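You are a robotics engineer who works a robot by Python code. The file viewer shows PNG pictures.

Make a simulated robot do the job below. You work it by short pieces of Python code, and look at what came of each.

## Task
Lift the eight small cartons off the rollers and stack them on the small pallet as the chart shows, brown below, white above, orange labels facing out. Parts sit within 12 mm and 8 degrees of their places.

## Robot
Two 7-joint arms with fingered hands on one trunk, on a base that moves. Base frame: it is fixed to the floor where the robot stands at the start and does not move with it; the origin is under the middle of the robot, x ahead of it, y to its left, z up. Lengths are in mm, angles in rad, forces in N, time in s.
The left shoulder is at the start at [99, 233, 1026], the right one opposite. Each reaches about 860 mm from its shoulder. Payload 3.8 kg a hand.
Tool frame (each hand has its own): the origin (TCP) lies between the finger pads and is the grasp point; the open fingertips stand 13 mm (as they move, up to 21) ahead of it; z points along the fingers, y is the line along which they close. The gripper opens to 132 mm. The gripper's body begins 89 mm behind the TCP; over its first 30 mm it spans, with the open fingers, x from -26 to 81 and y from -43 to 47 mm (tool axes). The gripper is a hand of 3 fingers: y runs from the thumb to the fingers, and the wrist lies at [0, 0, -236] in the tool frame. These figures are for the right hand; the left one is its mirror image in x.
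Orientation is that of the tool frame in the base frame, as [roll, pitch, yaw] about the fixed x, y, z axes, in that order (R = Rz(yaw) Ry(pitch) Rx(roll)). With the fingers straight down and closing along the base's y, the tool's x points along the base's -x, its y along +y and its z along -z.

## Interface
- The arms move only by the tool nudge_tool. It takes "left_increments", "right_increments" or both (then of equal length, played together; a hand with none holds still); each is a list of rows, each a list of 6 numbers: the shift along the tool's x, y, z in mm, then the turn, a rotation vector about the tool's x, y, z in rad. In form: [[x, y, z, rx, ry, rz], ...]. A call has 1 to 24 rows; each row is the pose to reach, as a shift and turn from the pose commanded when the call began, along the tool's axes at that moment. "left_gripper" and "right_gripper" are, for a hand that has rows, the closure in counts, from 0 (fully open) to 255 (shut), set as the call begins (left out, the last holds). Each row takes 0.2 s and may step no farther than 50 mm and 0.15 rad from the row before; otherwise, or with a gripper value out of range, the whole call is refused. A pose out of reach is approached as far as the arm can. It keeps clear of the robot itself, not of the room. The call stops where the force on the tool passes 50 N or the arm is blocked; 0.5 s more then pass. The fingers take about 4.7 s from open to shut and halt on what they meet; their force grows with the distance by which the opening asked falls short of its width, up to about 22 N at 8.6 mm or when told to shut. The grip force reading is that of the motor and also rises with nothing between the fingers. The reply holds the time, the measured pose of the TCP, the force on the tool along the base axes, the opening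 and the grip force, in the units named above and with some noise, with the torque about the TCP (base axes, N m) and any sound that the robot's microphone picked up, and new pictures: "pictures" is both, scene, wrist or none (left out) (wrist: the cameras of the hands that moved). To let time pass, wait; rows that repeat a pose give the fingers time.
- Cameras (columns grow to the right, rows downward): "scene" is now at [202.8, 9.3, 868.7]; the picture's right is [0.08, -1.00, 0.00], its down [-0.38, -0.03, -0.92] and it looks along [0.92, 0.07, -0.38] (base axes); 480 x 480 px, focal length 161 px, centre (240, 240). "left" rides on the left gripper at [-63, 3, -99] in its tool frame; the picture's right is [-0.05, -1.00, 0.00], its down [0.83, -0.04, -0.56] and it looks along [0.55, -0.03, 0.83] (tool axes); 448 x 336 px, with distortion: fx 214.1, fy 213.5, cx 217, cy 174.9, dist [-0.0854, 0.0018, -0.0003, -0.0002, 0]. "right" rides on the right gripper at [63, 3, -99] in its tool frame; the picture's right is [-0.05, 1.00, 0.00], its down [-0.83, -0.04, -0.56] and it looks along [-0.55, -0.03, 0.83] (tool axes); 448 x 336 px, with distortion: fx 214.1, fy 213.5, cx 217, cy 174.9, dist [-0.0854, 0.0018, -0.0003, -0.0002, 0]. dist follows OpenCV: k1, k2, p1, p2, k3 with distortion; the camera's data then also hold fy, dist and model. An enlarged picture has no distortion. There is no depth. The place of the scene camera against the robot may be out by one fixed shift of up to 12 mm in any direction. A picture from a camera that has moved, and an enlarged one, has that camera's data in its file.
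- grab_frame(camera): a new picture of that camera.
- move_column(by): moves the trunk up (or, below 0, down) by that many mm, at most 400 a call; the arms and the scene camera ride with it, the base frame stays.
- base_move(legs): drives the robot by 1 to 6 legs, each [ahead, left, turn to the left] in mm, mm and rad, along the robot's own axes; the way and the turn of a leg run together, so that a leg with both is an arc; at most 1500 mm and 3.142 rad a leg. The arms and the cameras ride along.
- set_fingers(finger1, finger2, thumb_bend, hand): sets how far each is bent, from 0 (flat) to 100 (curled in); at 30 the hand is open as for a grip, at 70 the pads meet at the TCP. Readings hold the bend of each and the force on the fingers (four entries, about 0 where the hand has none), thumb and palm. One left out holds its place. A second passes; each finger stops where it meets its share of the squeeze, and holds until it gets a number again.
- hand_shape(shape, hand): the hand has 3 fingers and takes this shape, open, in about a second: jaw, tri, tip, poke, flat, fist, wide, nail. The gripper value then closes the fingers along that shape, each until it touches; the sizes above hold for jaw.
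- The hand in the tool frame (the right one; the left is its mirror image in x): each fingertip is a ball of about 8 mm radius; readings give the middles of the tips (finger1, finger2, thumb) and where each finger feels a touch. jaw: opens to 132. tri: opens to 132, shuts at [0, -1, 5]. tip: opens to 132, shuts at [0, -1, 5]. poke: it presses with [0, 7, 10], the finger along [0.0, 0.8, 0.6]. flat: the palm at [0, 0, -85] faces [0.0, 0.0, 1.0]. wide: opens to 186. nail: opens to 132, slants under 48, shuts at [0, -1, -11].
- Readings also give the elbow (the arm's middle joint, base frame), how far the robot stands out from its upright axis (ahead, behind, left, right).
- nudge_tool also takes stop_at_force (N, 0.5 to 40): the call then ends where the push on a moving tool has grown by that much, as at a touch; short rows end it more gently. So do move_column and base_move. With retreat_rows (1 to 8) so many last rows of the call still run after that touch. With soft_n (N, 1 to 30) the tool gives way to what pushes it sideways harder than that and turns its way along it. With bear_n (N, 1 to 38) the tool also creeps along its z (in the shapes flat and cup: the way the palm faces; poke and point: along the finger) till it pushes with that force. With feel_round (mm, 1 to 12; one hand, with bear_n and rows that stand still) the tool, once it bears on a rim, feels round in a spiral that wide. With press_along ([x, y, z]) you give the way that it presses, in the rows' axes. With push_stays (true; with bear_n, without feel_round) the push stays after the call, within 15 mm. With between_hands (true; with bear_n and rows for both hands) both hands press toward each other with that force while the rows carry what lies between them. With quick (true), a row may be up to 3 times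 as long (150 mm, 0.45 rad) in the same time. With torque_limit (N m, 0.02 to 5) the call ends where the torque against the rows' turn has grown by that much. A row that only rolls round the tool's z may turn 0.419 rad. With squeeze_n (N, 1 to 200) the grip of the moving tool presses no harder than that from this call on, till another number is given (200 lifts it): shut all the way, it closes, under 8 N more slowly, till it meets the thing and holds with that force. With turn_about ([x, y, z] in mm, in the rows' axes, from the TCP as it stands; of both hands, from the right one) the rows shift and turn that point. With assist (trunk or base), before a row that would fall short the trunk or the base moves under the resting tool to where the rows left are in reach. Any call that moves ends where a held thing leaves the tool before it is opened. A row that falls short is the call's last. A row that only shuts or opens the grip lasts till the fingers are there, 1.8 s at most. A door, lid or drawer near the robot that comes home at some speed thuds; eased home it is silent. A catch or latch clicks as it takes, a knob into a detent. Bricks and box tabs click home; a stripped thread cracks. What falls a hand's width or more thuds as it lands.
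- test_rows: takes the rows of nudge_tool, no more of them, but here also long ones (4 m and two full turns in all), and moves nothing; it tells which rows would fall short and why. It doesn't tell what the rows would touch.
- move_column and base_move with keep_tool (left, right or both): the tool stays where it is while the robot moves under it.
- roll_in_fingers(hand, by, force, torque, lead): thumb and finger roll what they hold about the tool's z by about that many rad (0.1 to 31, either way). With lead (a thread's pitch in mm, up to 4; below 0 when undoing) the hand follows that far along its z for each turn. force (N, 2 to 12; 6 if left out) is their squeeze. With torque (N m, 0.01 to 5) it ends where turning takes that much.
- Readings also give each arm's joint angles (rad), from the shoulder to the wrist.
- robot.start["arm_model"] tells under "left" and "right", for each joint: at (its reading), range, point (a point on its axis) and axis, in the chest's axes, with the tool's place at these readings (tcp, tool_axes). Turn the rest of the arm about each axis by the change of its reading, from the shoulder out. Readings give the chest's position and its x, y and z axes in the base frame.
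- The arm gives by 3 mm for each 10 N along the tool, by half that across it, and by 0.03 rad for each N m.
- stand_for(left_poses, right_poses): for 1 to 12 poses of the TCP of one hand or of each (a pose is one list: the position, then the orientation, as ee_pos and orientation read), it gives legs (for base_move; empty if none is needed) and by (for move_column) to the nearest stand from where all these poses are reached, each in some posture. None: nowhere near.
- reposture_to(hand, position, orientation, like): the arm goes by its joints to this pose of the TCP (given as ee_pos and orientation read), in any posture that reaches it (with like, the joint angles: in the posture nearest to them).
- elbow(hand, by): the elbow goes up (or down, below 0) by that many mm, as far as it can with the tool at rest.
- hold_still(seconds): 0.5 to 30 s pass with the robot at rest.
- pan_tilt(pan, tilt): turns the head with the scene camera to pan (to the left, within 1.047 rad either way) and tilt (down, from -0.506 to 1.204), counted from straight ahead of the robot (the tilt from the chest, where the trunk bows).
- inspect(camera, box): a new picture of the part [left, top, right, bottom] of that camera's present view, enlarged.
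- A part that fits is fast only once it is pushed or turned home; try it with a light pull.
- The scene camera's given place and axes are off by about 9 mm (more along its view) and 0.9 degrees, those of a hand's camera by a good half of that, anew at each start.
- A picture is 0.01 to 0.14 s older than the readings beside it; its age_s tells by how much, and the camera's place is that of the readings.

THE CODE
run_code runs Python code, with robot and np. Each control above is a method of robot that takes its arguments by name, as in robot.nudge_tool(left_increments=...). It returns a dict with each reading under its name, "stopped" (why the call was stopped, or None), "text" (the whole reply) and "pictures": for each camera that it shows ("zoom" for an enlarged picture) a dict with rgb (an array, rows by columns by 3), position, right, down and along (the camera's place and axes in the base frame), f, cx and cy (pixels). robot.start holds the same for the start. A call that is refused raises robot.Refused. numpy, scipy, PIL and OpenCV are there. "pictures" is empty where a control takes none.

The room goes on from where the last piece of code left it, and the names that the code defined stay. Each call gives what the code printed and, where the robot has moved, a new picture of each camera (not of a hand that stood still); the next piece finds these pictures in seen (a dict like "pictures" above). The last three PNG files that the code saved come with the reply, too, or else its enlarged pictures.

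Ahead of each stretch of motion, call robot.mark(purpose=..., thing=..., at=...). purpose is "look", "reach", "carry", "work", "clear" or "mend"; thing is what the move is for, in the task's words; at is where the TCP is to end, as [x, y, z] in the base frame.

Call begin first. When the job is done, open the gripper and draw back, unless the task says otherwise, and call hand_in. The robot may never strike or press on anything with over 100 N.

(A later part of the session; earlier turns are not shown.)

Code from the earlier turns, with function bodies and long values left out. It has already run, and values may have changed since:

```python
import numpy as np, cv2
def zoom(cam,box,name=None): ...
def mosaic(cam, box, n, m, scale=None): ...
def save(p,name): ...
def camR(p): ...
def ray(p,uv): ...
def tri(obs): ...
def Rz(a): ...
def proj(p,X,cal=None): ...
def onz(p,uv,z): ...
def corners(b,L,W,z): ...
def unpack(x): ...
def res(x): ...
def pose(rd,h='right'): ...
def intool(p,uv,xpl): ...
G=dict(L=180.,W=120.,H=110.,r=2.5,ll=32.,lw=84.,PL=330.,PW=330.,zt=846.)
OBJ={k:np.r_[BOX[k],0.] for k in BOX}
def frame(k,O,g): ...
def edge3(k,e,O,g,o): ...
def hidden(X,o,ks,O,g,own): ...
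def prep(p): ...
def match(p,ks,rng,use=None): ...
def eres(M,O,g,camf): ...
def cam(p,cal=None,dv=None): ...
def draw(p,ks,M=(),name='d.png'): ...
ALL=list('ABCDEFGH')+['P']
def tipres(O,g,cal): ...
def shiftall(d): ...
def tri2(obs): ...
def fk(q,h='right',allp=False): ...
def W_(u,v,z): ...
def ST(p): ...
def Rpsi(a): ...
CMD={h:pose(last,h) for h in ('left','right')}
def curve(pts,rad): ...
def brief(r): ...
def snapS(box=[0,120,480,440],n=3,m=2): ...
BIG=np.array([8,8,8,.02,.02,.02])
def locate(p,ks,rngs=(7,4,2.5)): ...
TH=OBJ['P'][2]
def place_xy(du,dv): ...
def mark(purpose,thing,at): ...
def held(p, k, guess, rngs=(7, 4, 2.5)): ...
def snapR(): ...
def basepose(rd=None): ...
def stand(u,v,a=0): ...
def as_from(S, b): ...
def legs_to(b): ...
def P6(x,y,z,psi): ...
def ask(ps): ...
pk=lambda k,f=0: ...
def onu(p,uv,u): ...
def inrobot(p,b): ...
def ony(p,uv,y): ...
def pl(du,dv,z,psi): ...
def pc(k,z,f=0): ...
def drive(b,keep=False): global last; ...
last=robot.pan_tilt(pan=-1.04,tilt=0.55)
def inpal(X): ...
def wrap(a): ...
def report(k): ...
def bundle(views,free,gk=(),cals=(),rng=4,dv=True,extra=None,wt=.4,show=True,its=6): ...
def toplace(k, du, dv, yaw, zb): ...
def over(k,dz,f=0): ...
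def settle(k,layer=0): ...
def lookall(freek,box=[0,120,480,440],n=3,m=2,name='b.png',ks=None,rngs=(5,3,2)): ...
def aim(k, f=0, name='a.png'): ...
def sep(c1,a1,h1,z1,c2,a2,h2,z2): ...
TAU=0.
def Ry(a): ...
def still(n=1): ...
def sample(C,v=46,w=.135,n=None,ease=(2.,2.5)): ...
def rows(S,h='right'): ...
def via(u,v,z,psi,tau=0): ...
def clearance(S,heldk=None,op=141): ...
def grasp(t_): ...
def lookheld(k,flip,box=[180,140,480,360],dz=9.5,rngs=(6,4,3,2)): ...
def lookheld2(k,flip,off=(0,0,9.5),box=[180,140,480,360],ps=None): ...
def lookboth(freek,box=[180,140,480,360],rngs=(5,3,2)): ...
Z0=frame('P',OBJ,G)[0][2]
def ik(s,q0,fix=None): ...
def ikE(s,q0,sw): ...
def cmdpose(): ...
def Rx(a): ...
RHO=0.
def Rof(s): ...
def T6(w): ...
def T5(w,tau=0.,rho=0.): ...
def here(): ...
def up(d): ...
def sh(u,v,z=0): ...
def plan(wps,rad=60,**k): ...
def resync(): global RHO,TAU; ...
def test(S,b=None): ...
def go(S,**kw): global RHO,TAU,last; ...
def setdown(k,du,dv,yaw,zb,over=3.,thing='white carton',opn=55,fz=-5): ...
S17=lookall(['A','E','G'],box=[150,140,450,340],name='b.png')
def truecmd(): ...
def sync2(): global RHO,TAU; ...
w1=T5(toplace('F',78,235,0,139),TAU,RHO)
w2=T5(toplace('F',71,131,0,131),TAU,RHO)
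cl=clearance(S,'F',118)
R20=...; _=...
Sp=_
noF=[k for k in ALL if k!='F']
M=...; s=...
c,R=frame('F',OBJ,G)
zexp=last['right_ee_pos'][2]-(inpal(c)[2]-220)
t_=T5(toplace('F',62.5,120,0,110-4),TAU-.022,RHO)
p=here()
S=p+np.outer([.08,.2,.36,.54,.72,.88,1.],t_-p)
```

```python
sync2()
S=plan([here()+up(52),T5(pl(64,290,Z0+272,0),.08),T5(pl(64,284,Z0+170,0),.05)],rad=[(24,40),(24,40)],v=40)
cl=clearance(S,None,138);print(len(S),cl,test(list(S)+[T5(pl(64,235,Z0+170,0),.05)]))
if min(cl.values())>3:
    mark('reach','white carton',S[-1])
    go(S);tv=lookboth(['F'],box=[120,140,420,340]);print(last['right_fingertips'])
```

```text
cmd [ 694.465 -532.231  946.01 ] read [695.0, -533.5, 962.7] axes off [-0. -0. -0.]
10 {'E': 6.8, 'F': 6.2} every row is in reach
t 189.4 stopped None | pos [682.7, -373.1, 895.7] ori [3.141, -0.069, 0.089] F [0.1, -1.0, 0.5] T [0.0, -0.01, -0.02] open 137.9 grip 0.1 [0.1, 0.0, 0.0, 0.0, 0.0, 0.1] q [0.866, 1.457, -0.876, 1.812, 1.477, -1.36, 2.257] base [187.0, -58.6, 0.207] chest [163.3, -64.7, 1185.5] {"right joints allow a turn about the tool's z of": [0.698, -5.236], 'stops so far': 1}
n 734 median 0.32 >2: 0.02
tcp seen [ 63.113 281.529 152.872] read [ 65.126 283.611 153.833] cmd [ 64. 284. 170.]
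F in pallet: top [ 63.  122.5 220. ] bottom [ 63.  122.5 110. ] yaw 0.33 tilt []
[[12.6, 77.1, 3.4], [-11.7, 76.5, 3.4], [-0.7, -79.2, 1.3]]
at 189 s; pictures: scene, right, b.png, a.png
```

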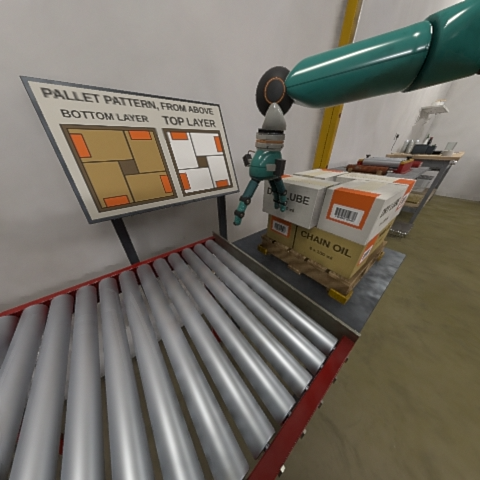

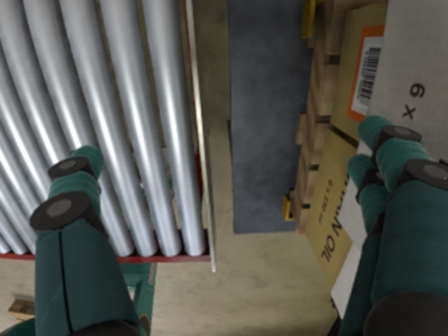

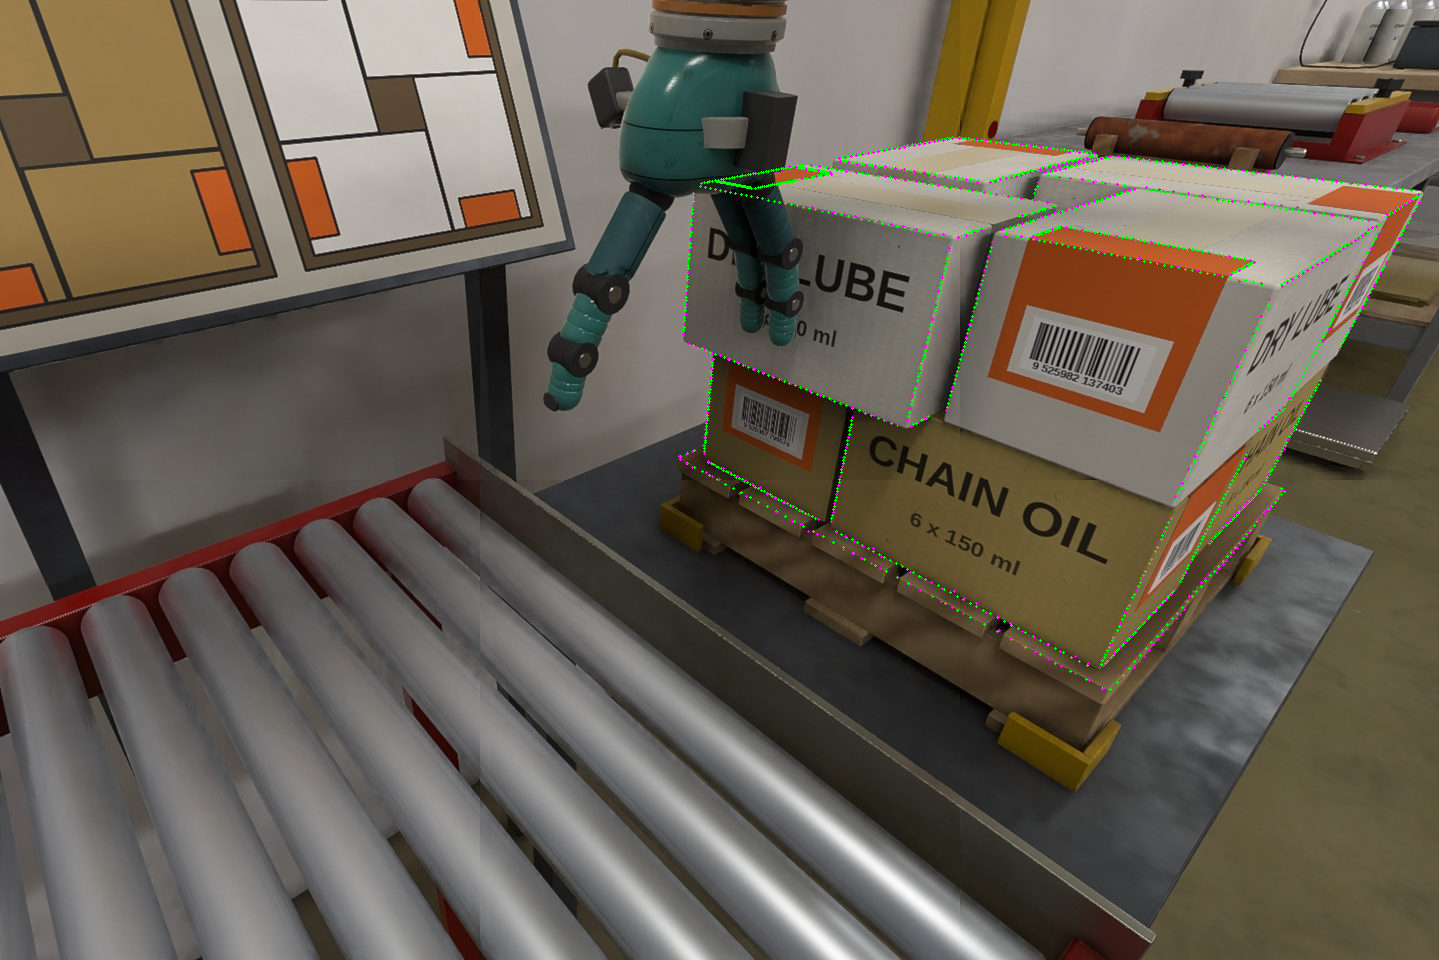

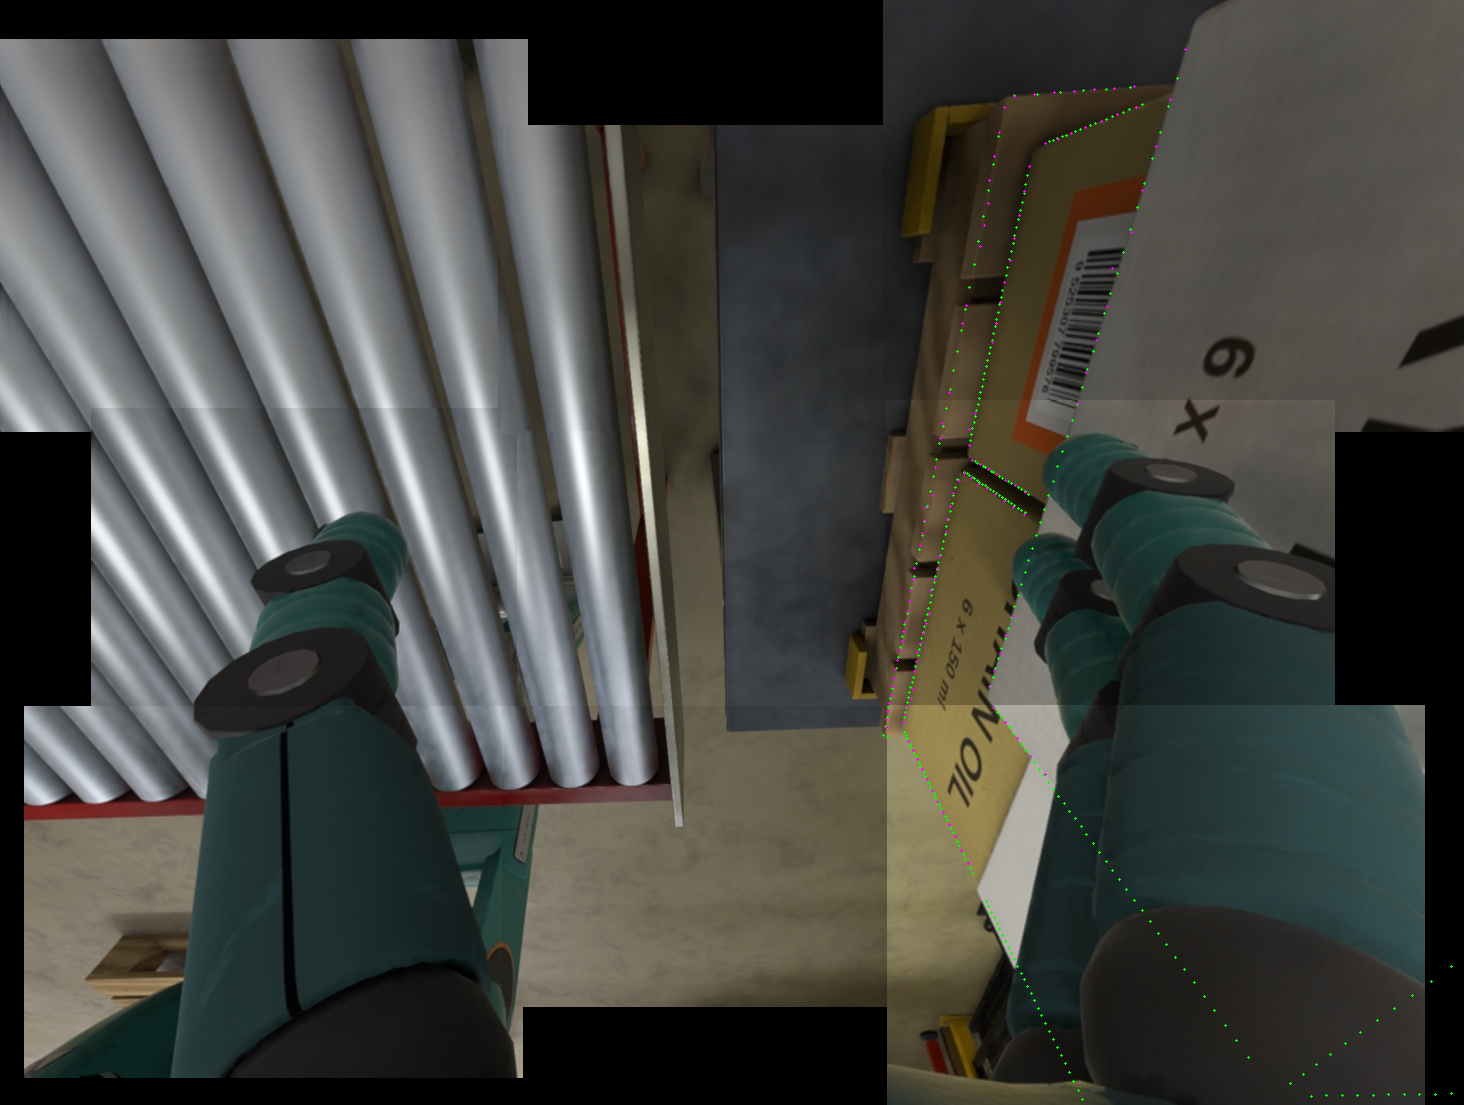

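```python
p=here();S=np.array([p+sh(-1*min(1,d/15),-d,0) for d in (6,14,22,30,37,43,47)])
mark('work','white carton',S[-1]-up(16))
go(S,stop_at_force=14)
OBJ['F'][:2]=place_xy(62.5,inpal(pose(last)[0])[1]-2-145.3)
tv=lookboth(['F','B','H'],box=[120,140,420,340])
```

```text
t 191.8 stopped None | pos [685.4, -415.5, 894.0] ori [-3.134, -0.068, 0.09] F [0.2, 3.8, -1.7] T [0.11, 0.0, 0.05] open 136.4 grip 0.1 [2.0, 1.5, 0.0, 0.0, 0.0, 0.0] q [0.805, 1.531, -0.855, 1.754, 1.532, -1.304, 2.126] base [187.0, -58.6, 0.207] chest [163.5, -64.4, 1185.5] {'right_touch': [[12.0, 85.4, 2.8], [-10.6, 85.6, 3.0], None], "right joints allow a turn about the tool's z of": [0.873, -5.061], 'stops so far': 1}
n 694 median 0.31 >2: 0.02
tcp seen [ 61.158 237.85  150.341] read [ 64.161 241.137 152.133] cmd [ 63. 237. 170.]
F in pallet: top [ 63.1  93.6 220. ] bottom [ 63.1  93.6 110. ] yaw 1.05 tilt []
B in pallet: top [ 90.4  60.5 110. ] bottom [90.4 60.5  0. ] yaw 90.64 tilt []
H in pallet: top [-65.7  92.9 110. ] bottom [-65.7  92.9   0. ] yaw 179.88 tilt []
at 192 s; pictures: scene, right, b.png, a.png
```

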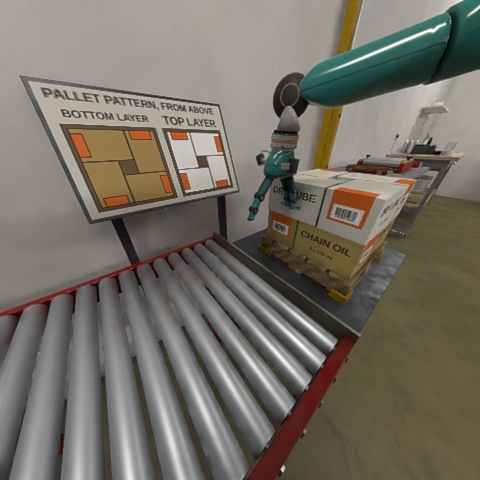

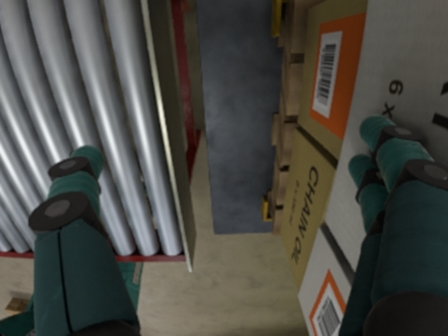

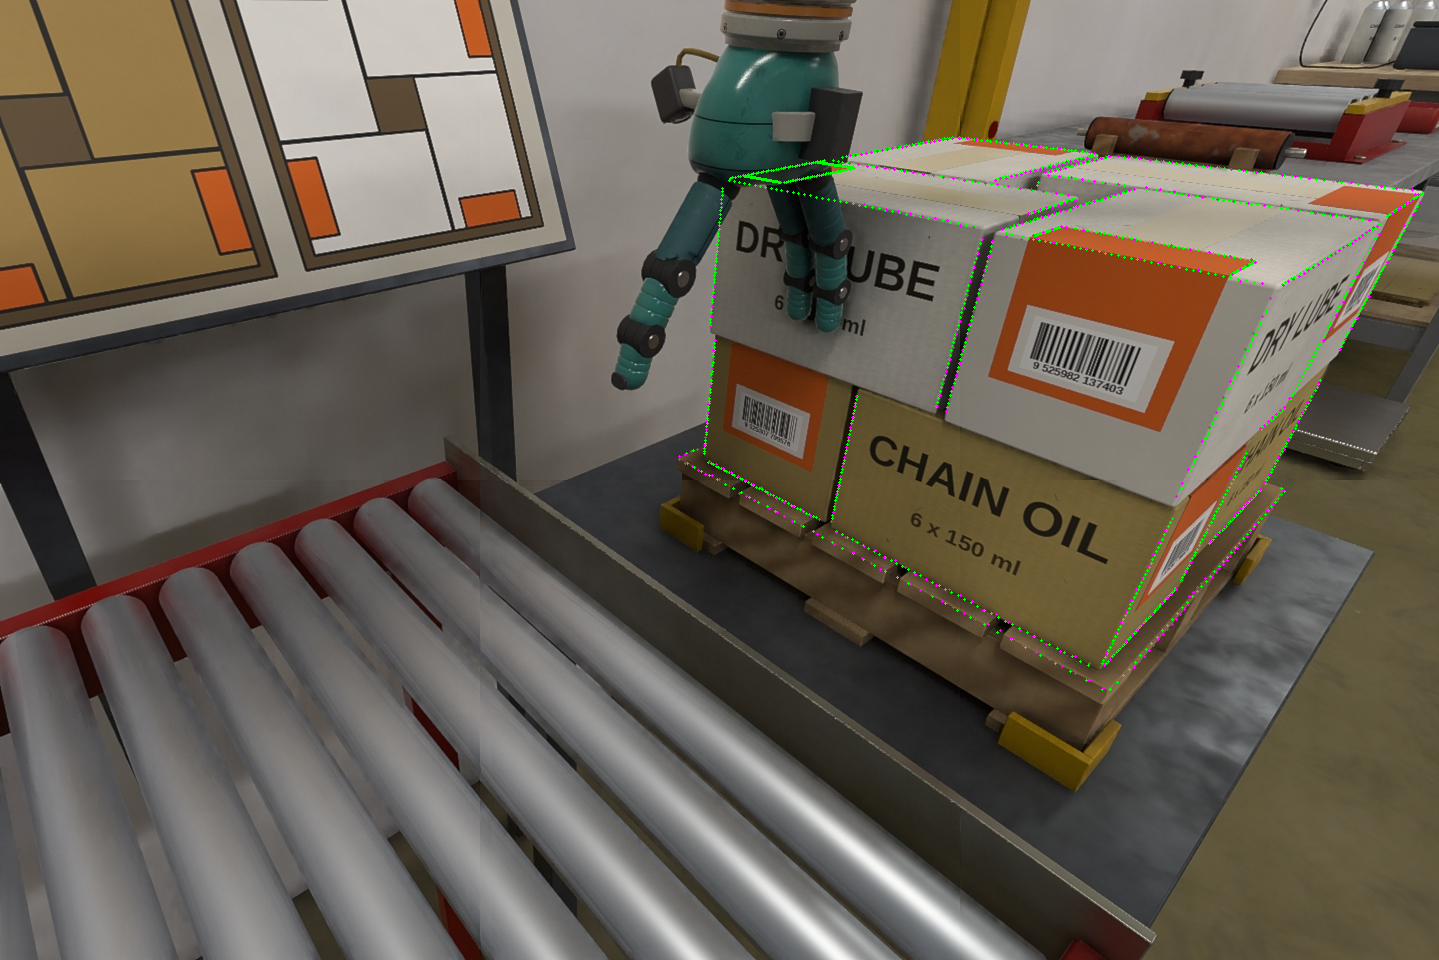

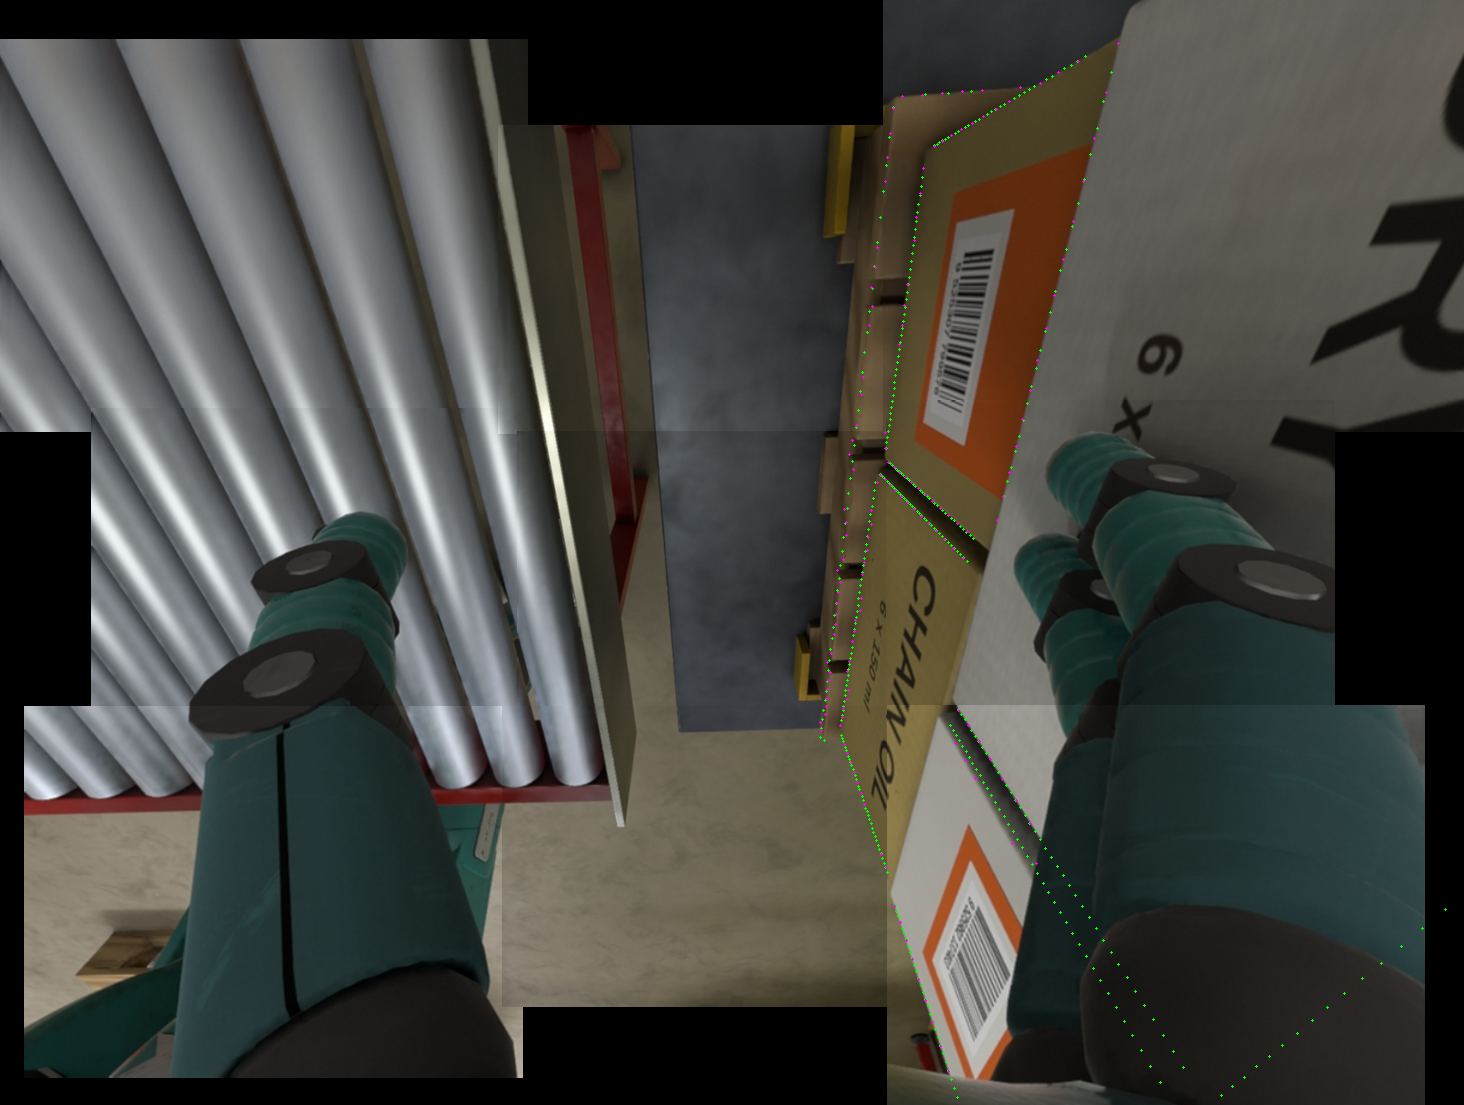

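```python
sync2()
S=plan([here()+sh(0,55,8),via(605,-365,1000,.45),via(590,-340,1100,1.35)],rad=[(30,40),50],v=42)
print(len(S),[inpal(s[:3]).round() for s in S[:5]])
mark('clear','white carton',S[-1])
go(S,right_gripper=0)
Rf=snapR();Sf=snapS([200,150,440,330],3,2);Sf['vs']=BIG;Rf['vs']=BIG
for rng in (6,4): bundle([(Rf,ALL)],{},rng=rng,show=False);bundle([(Sf,ALL)],{},rng=rng,show=False)
for rng in (3,2): M,s=bundle([(Sf,ALL),(Rf,ALL)],{k:[0,1,2] for k in 'ABDEFGH'},rng=rng)
goal=dict(B=(91,61,90),C=(61,-91,0),D=(-91,-61,-90),H=(-61,91,180),F=(61,91,0),E=(91,-61,-90),A=(-61,-91,180),G=(-91,61,90))
for k,(a,b_,c_) in goal.items():
    q=inpal(frame(k,OBJ,G)[0]);print(k,q.round(1),'off mm',np.hypot(q[0]-a,q[1]-b_).round(1),'deg',np.degrees(wrap(OBJ[k][2]-TH-np.radians(c_))).round(1))
draw(Rf,ALL,M,'a.png');save(Sf,'b.png')
```

```text
cmd [ 684.027 -418.27   894.298] read [685.4, -415.5, 894.0] axes off [-0.  0. -0.]
14 [array([ 64., 254., 154.]), array([ 63., 283., 161.]), array([ 53., 310., 186.]), array([ 42., 325., 213.]), array([ 32., 337., 237.])]
t 195.5 stopped None | pos [615.1, -291.7, 1100.2] ori [3.127, -0.004, 1.431] F [0.3, 0.3, -0.1] T [-0.01, 0.02, -0.04] open 184.6 grip 0.0 [0.0, 0.1, 0.0, 0.1, 0.1, 0.0] q [1.316, 1.477, -0.759, 1.998, 1.843, -1.827, 1.241] base [187.0, -58.6, 0.207] chest [163.1, -64.7, 1185.7] {"right joints allow a turn about the tool's z of": [1.745, -4.189], 'stops so far': 1}
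n 1179 median 0.21 >2: 0.04
n 1148 median 0.2 >2: 0.02
B [ 90.7  60.7 110. ] off mm 0.4 deg 0.1
C [ 62.1 -93.  110. ] off mm 2.3 deg -0.3
D [-91.5 -64.5 110. ] off mm 3.5 deg -0.5
H [-65.1  94.  110. ] off mm 5.1 deg -0.4
F [ 63.3  94.3 220. ] off mm 4.0 deg 0.8
E [ 93.8 -61.6 220. ] off mm 2.9 deg 0.2
A [-64.5 -89.5 220. ] off mm 3.8 deg -0.0
G [-94.6  67.  220. ] off mm 7.0 deg -0.4
at 196 s; pictures: scene, right, a.png, b.png
```

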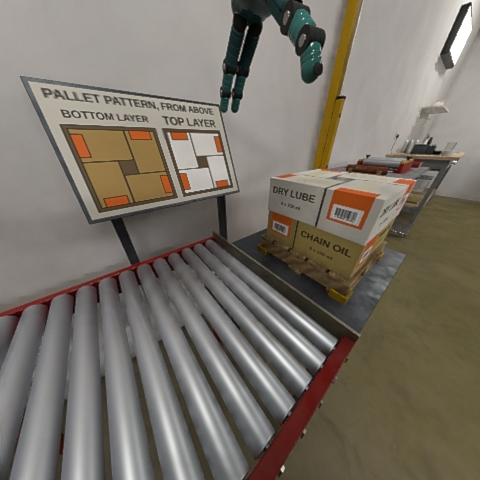

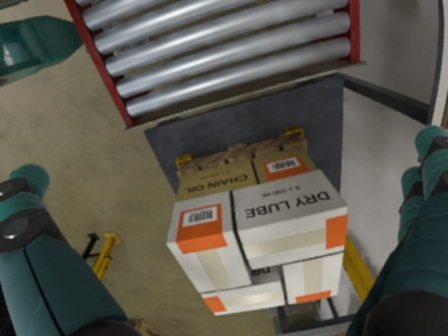

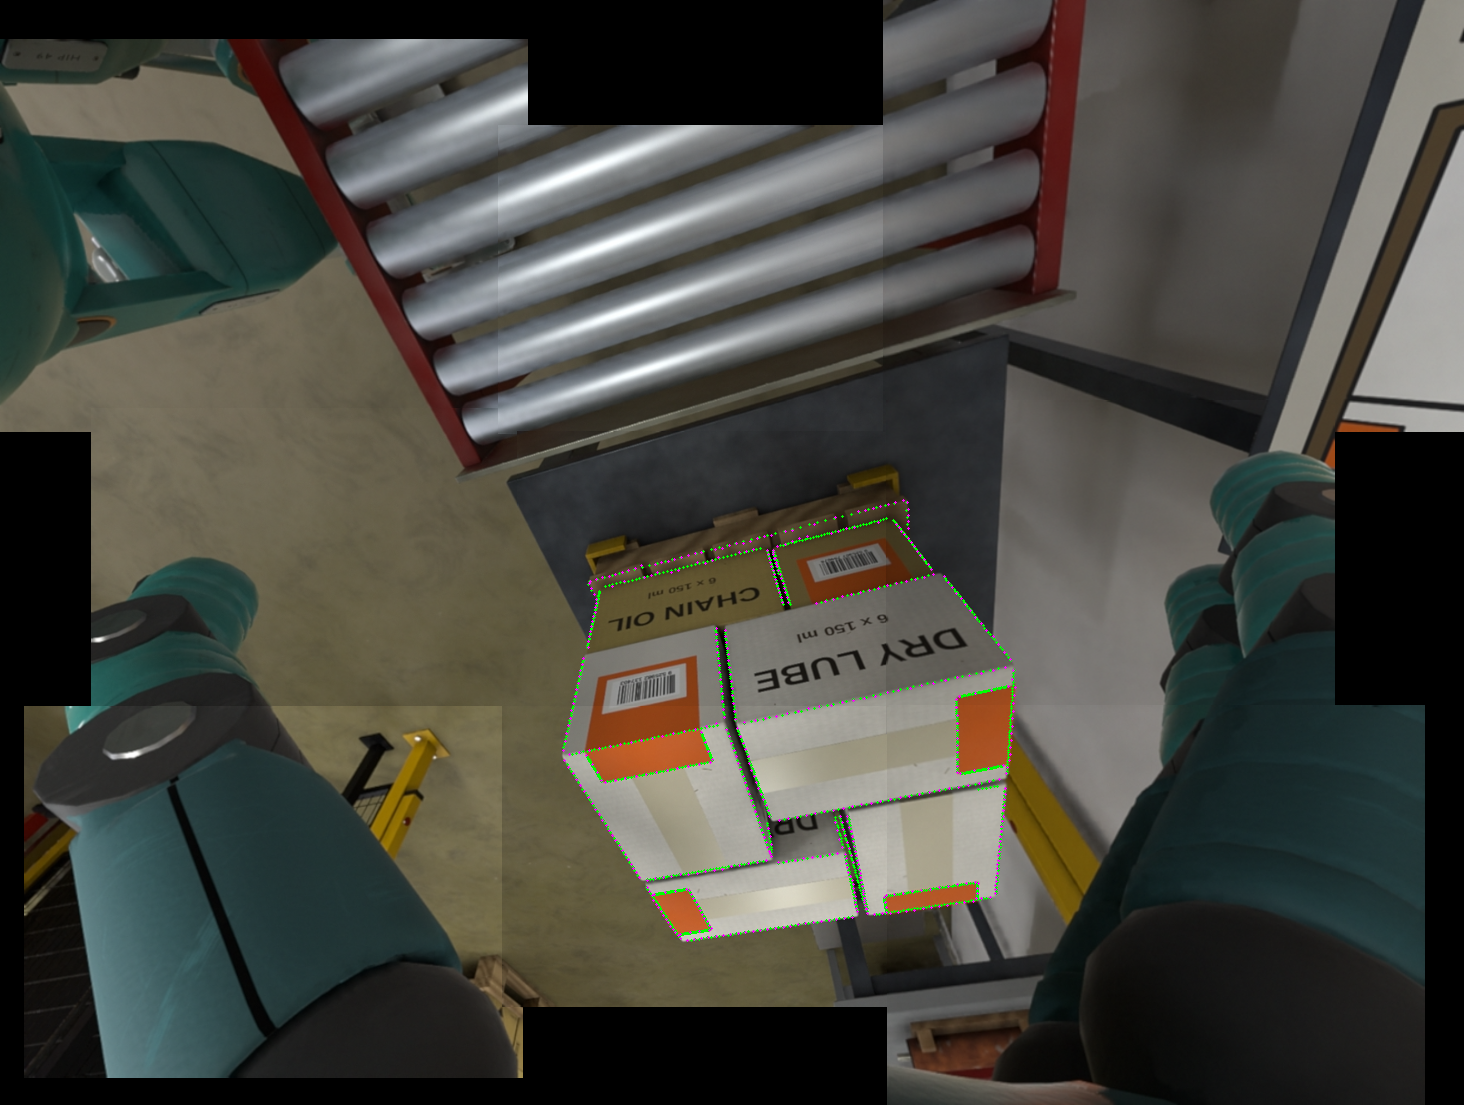

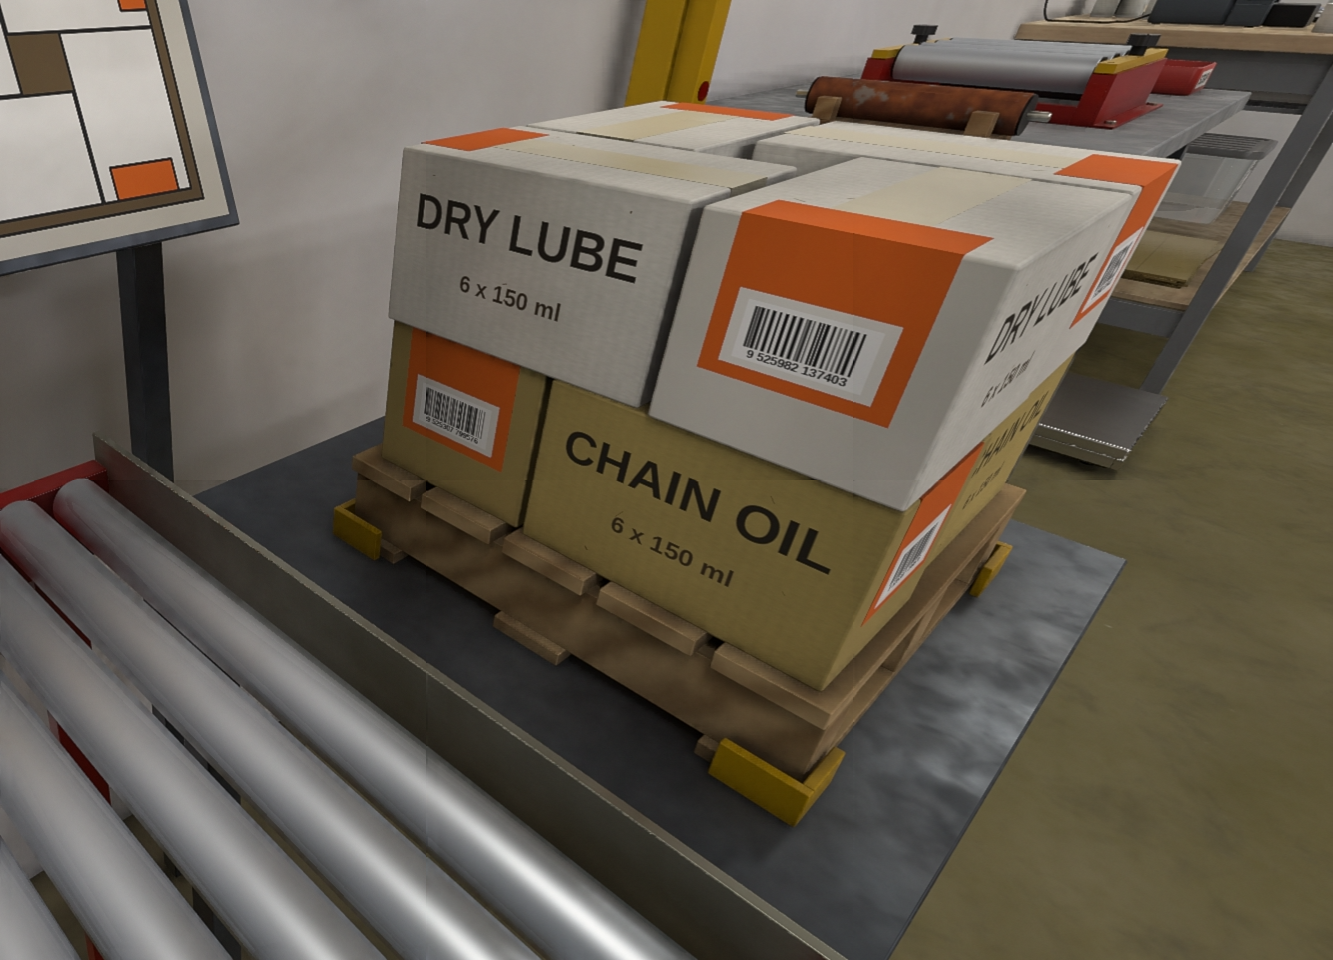

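Request:
hand_in()

```text
Handed in.
```

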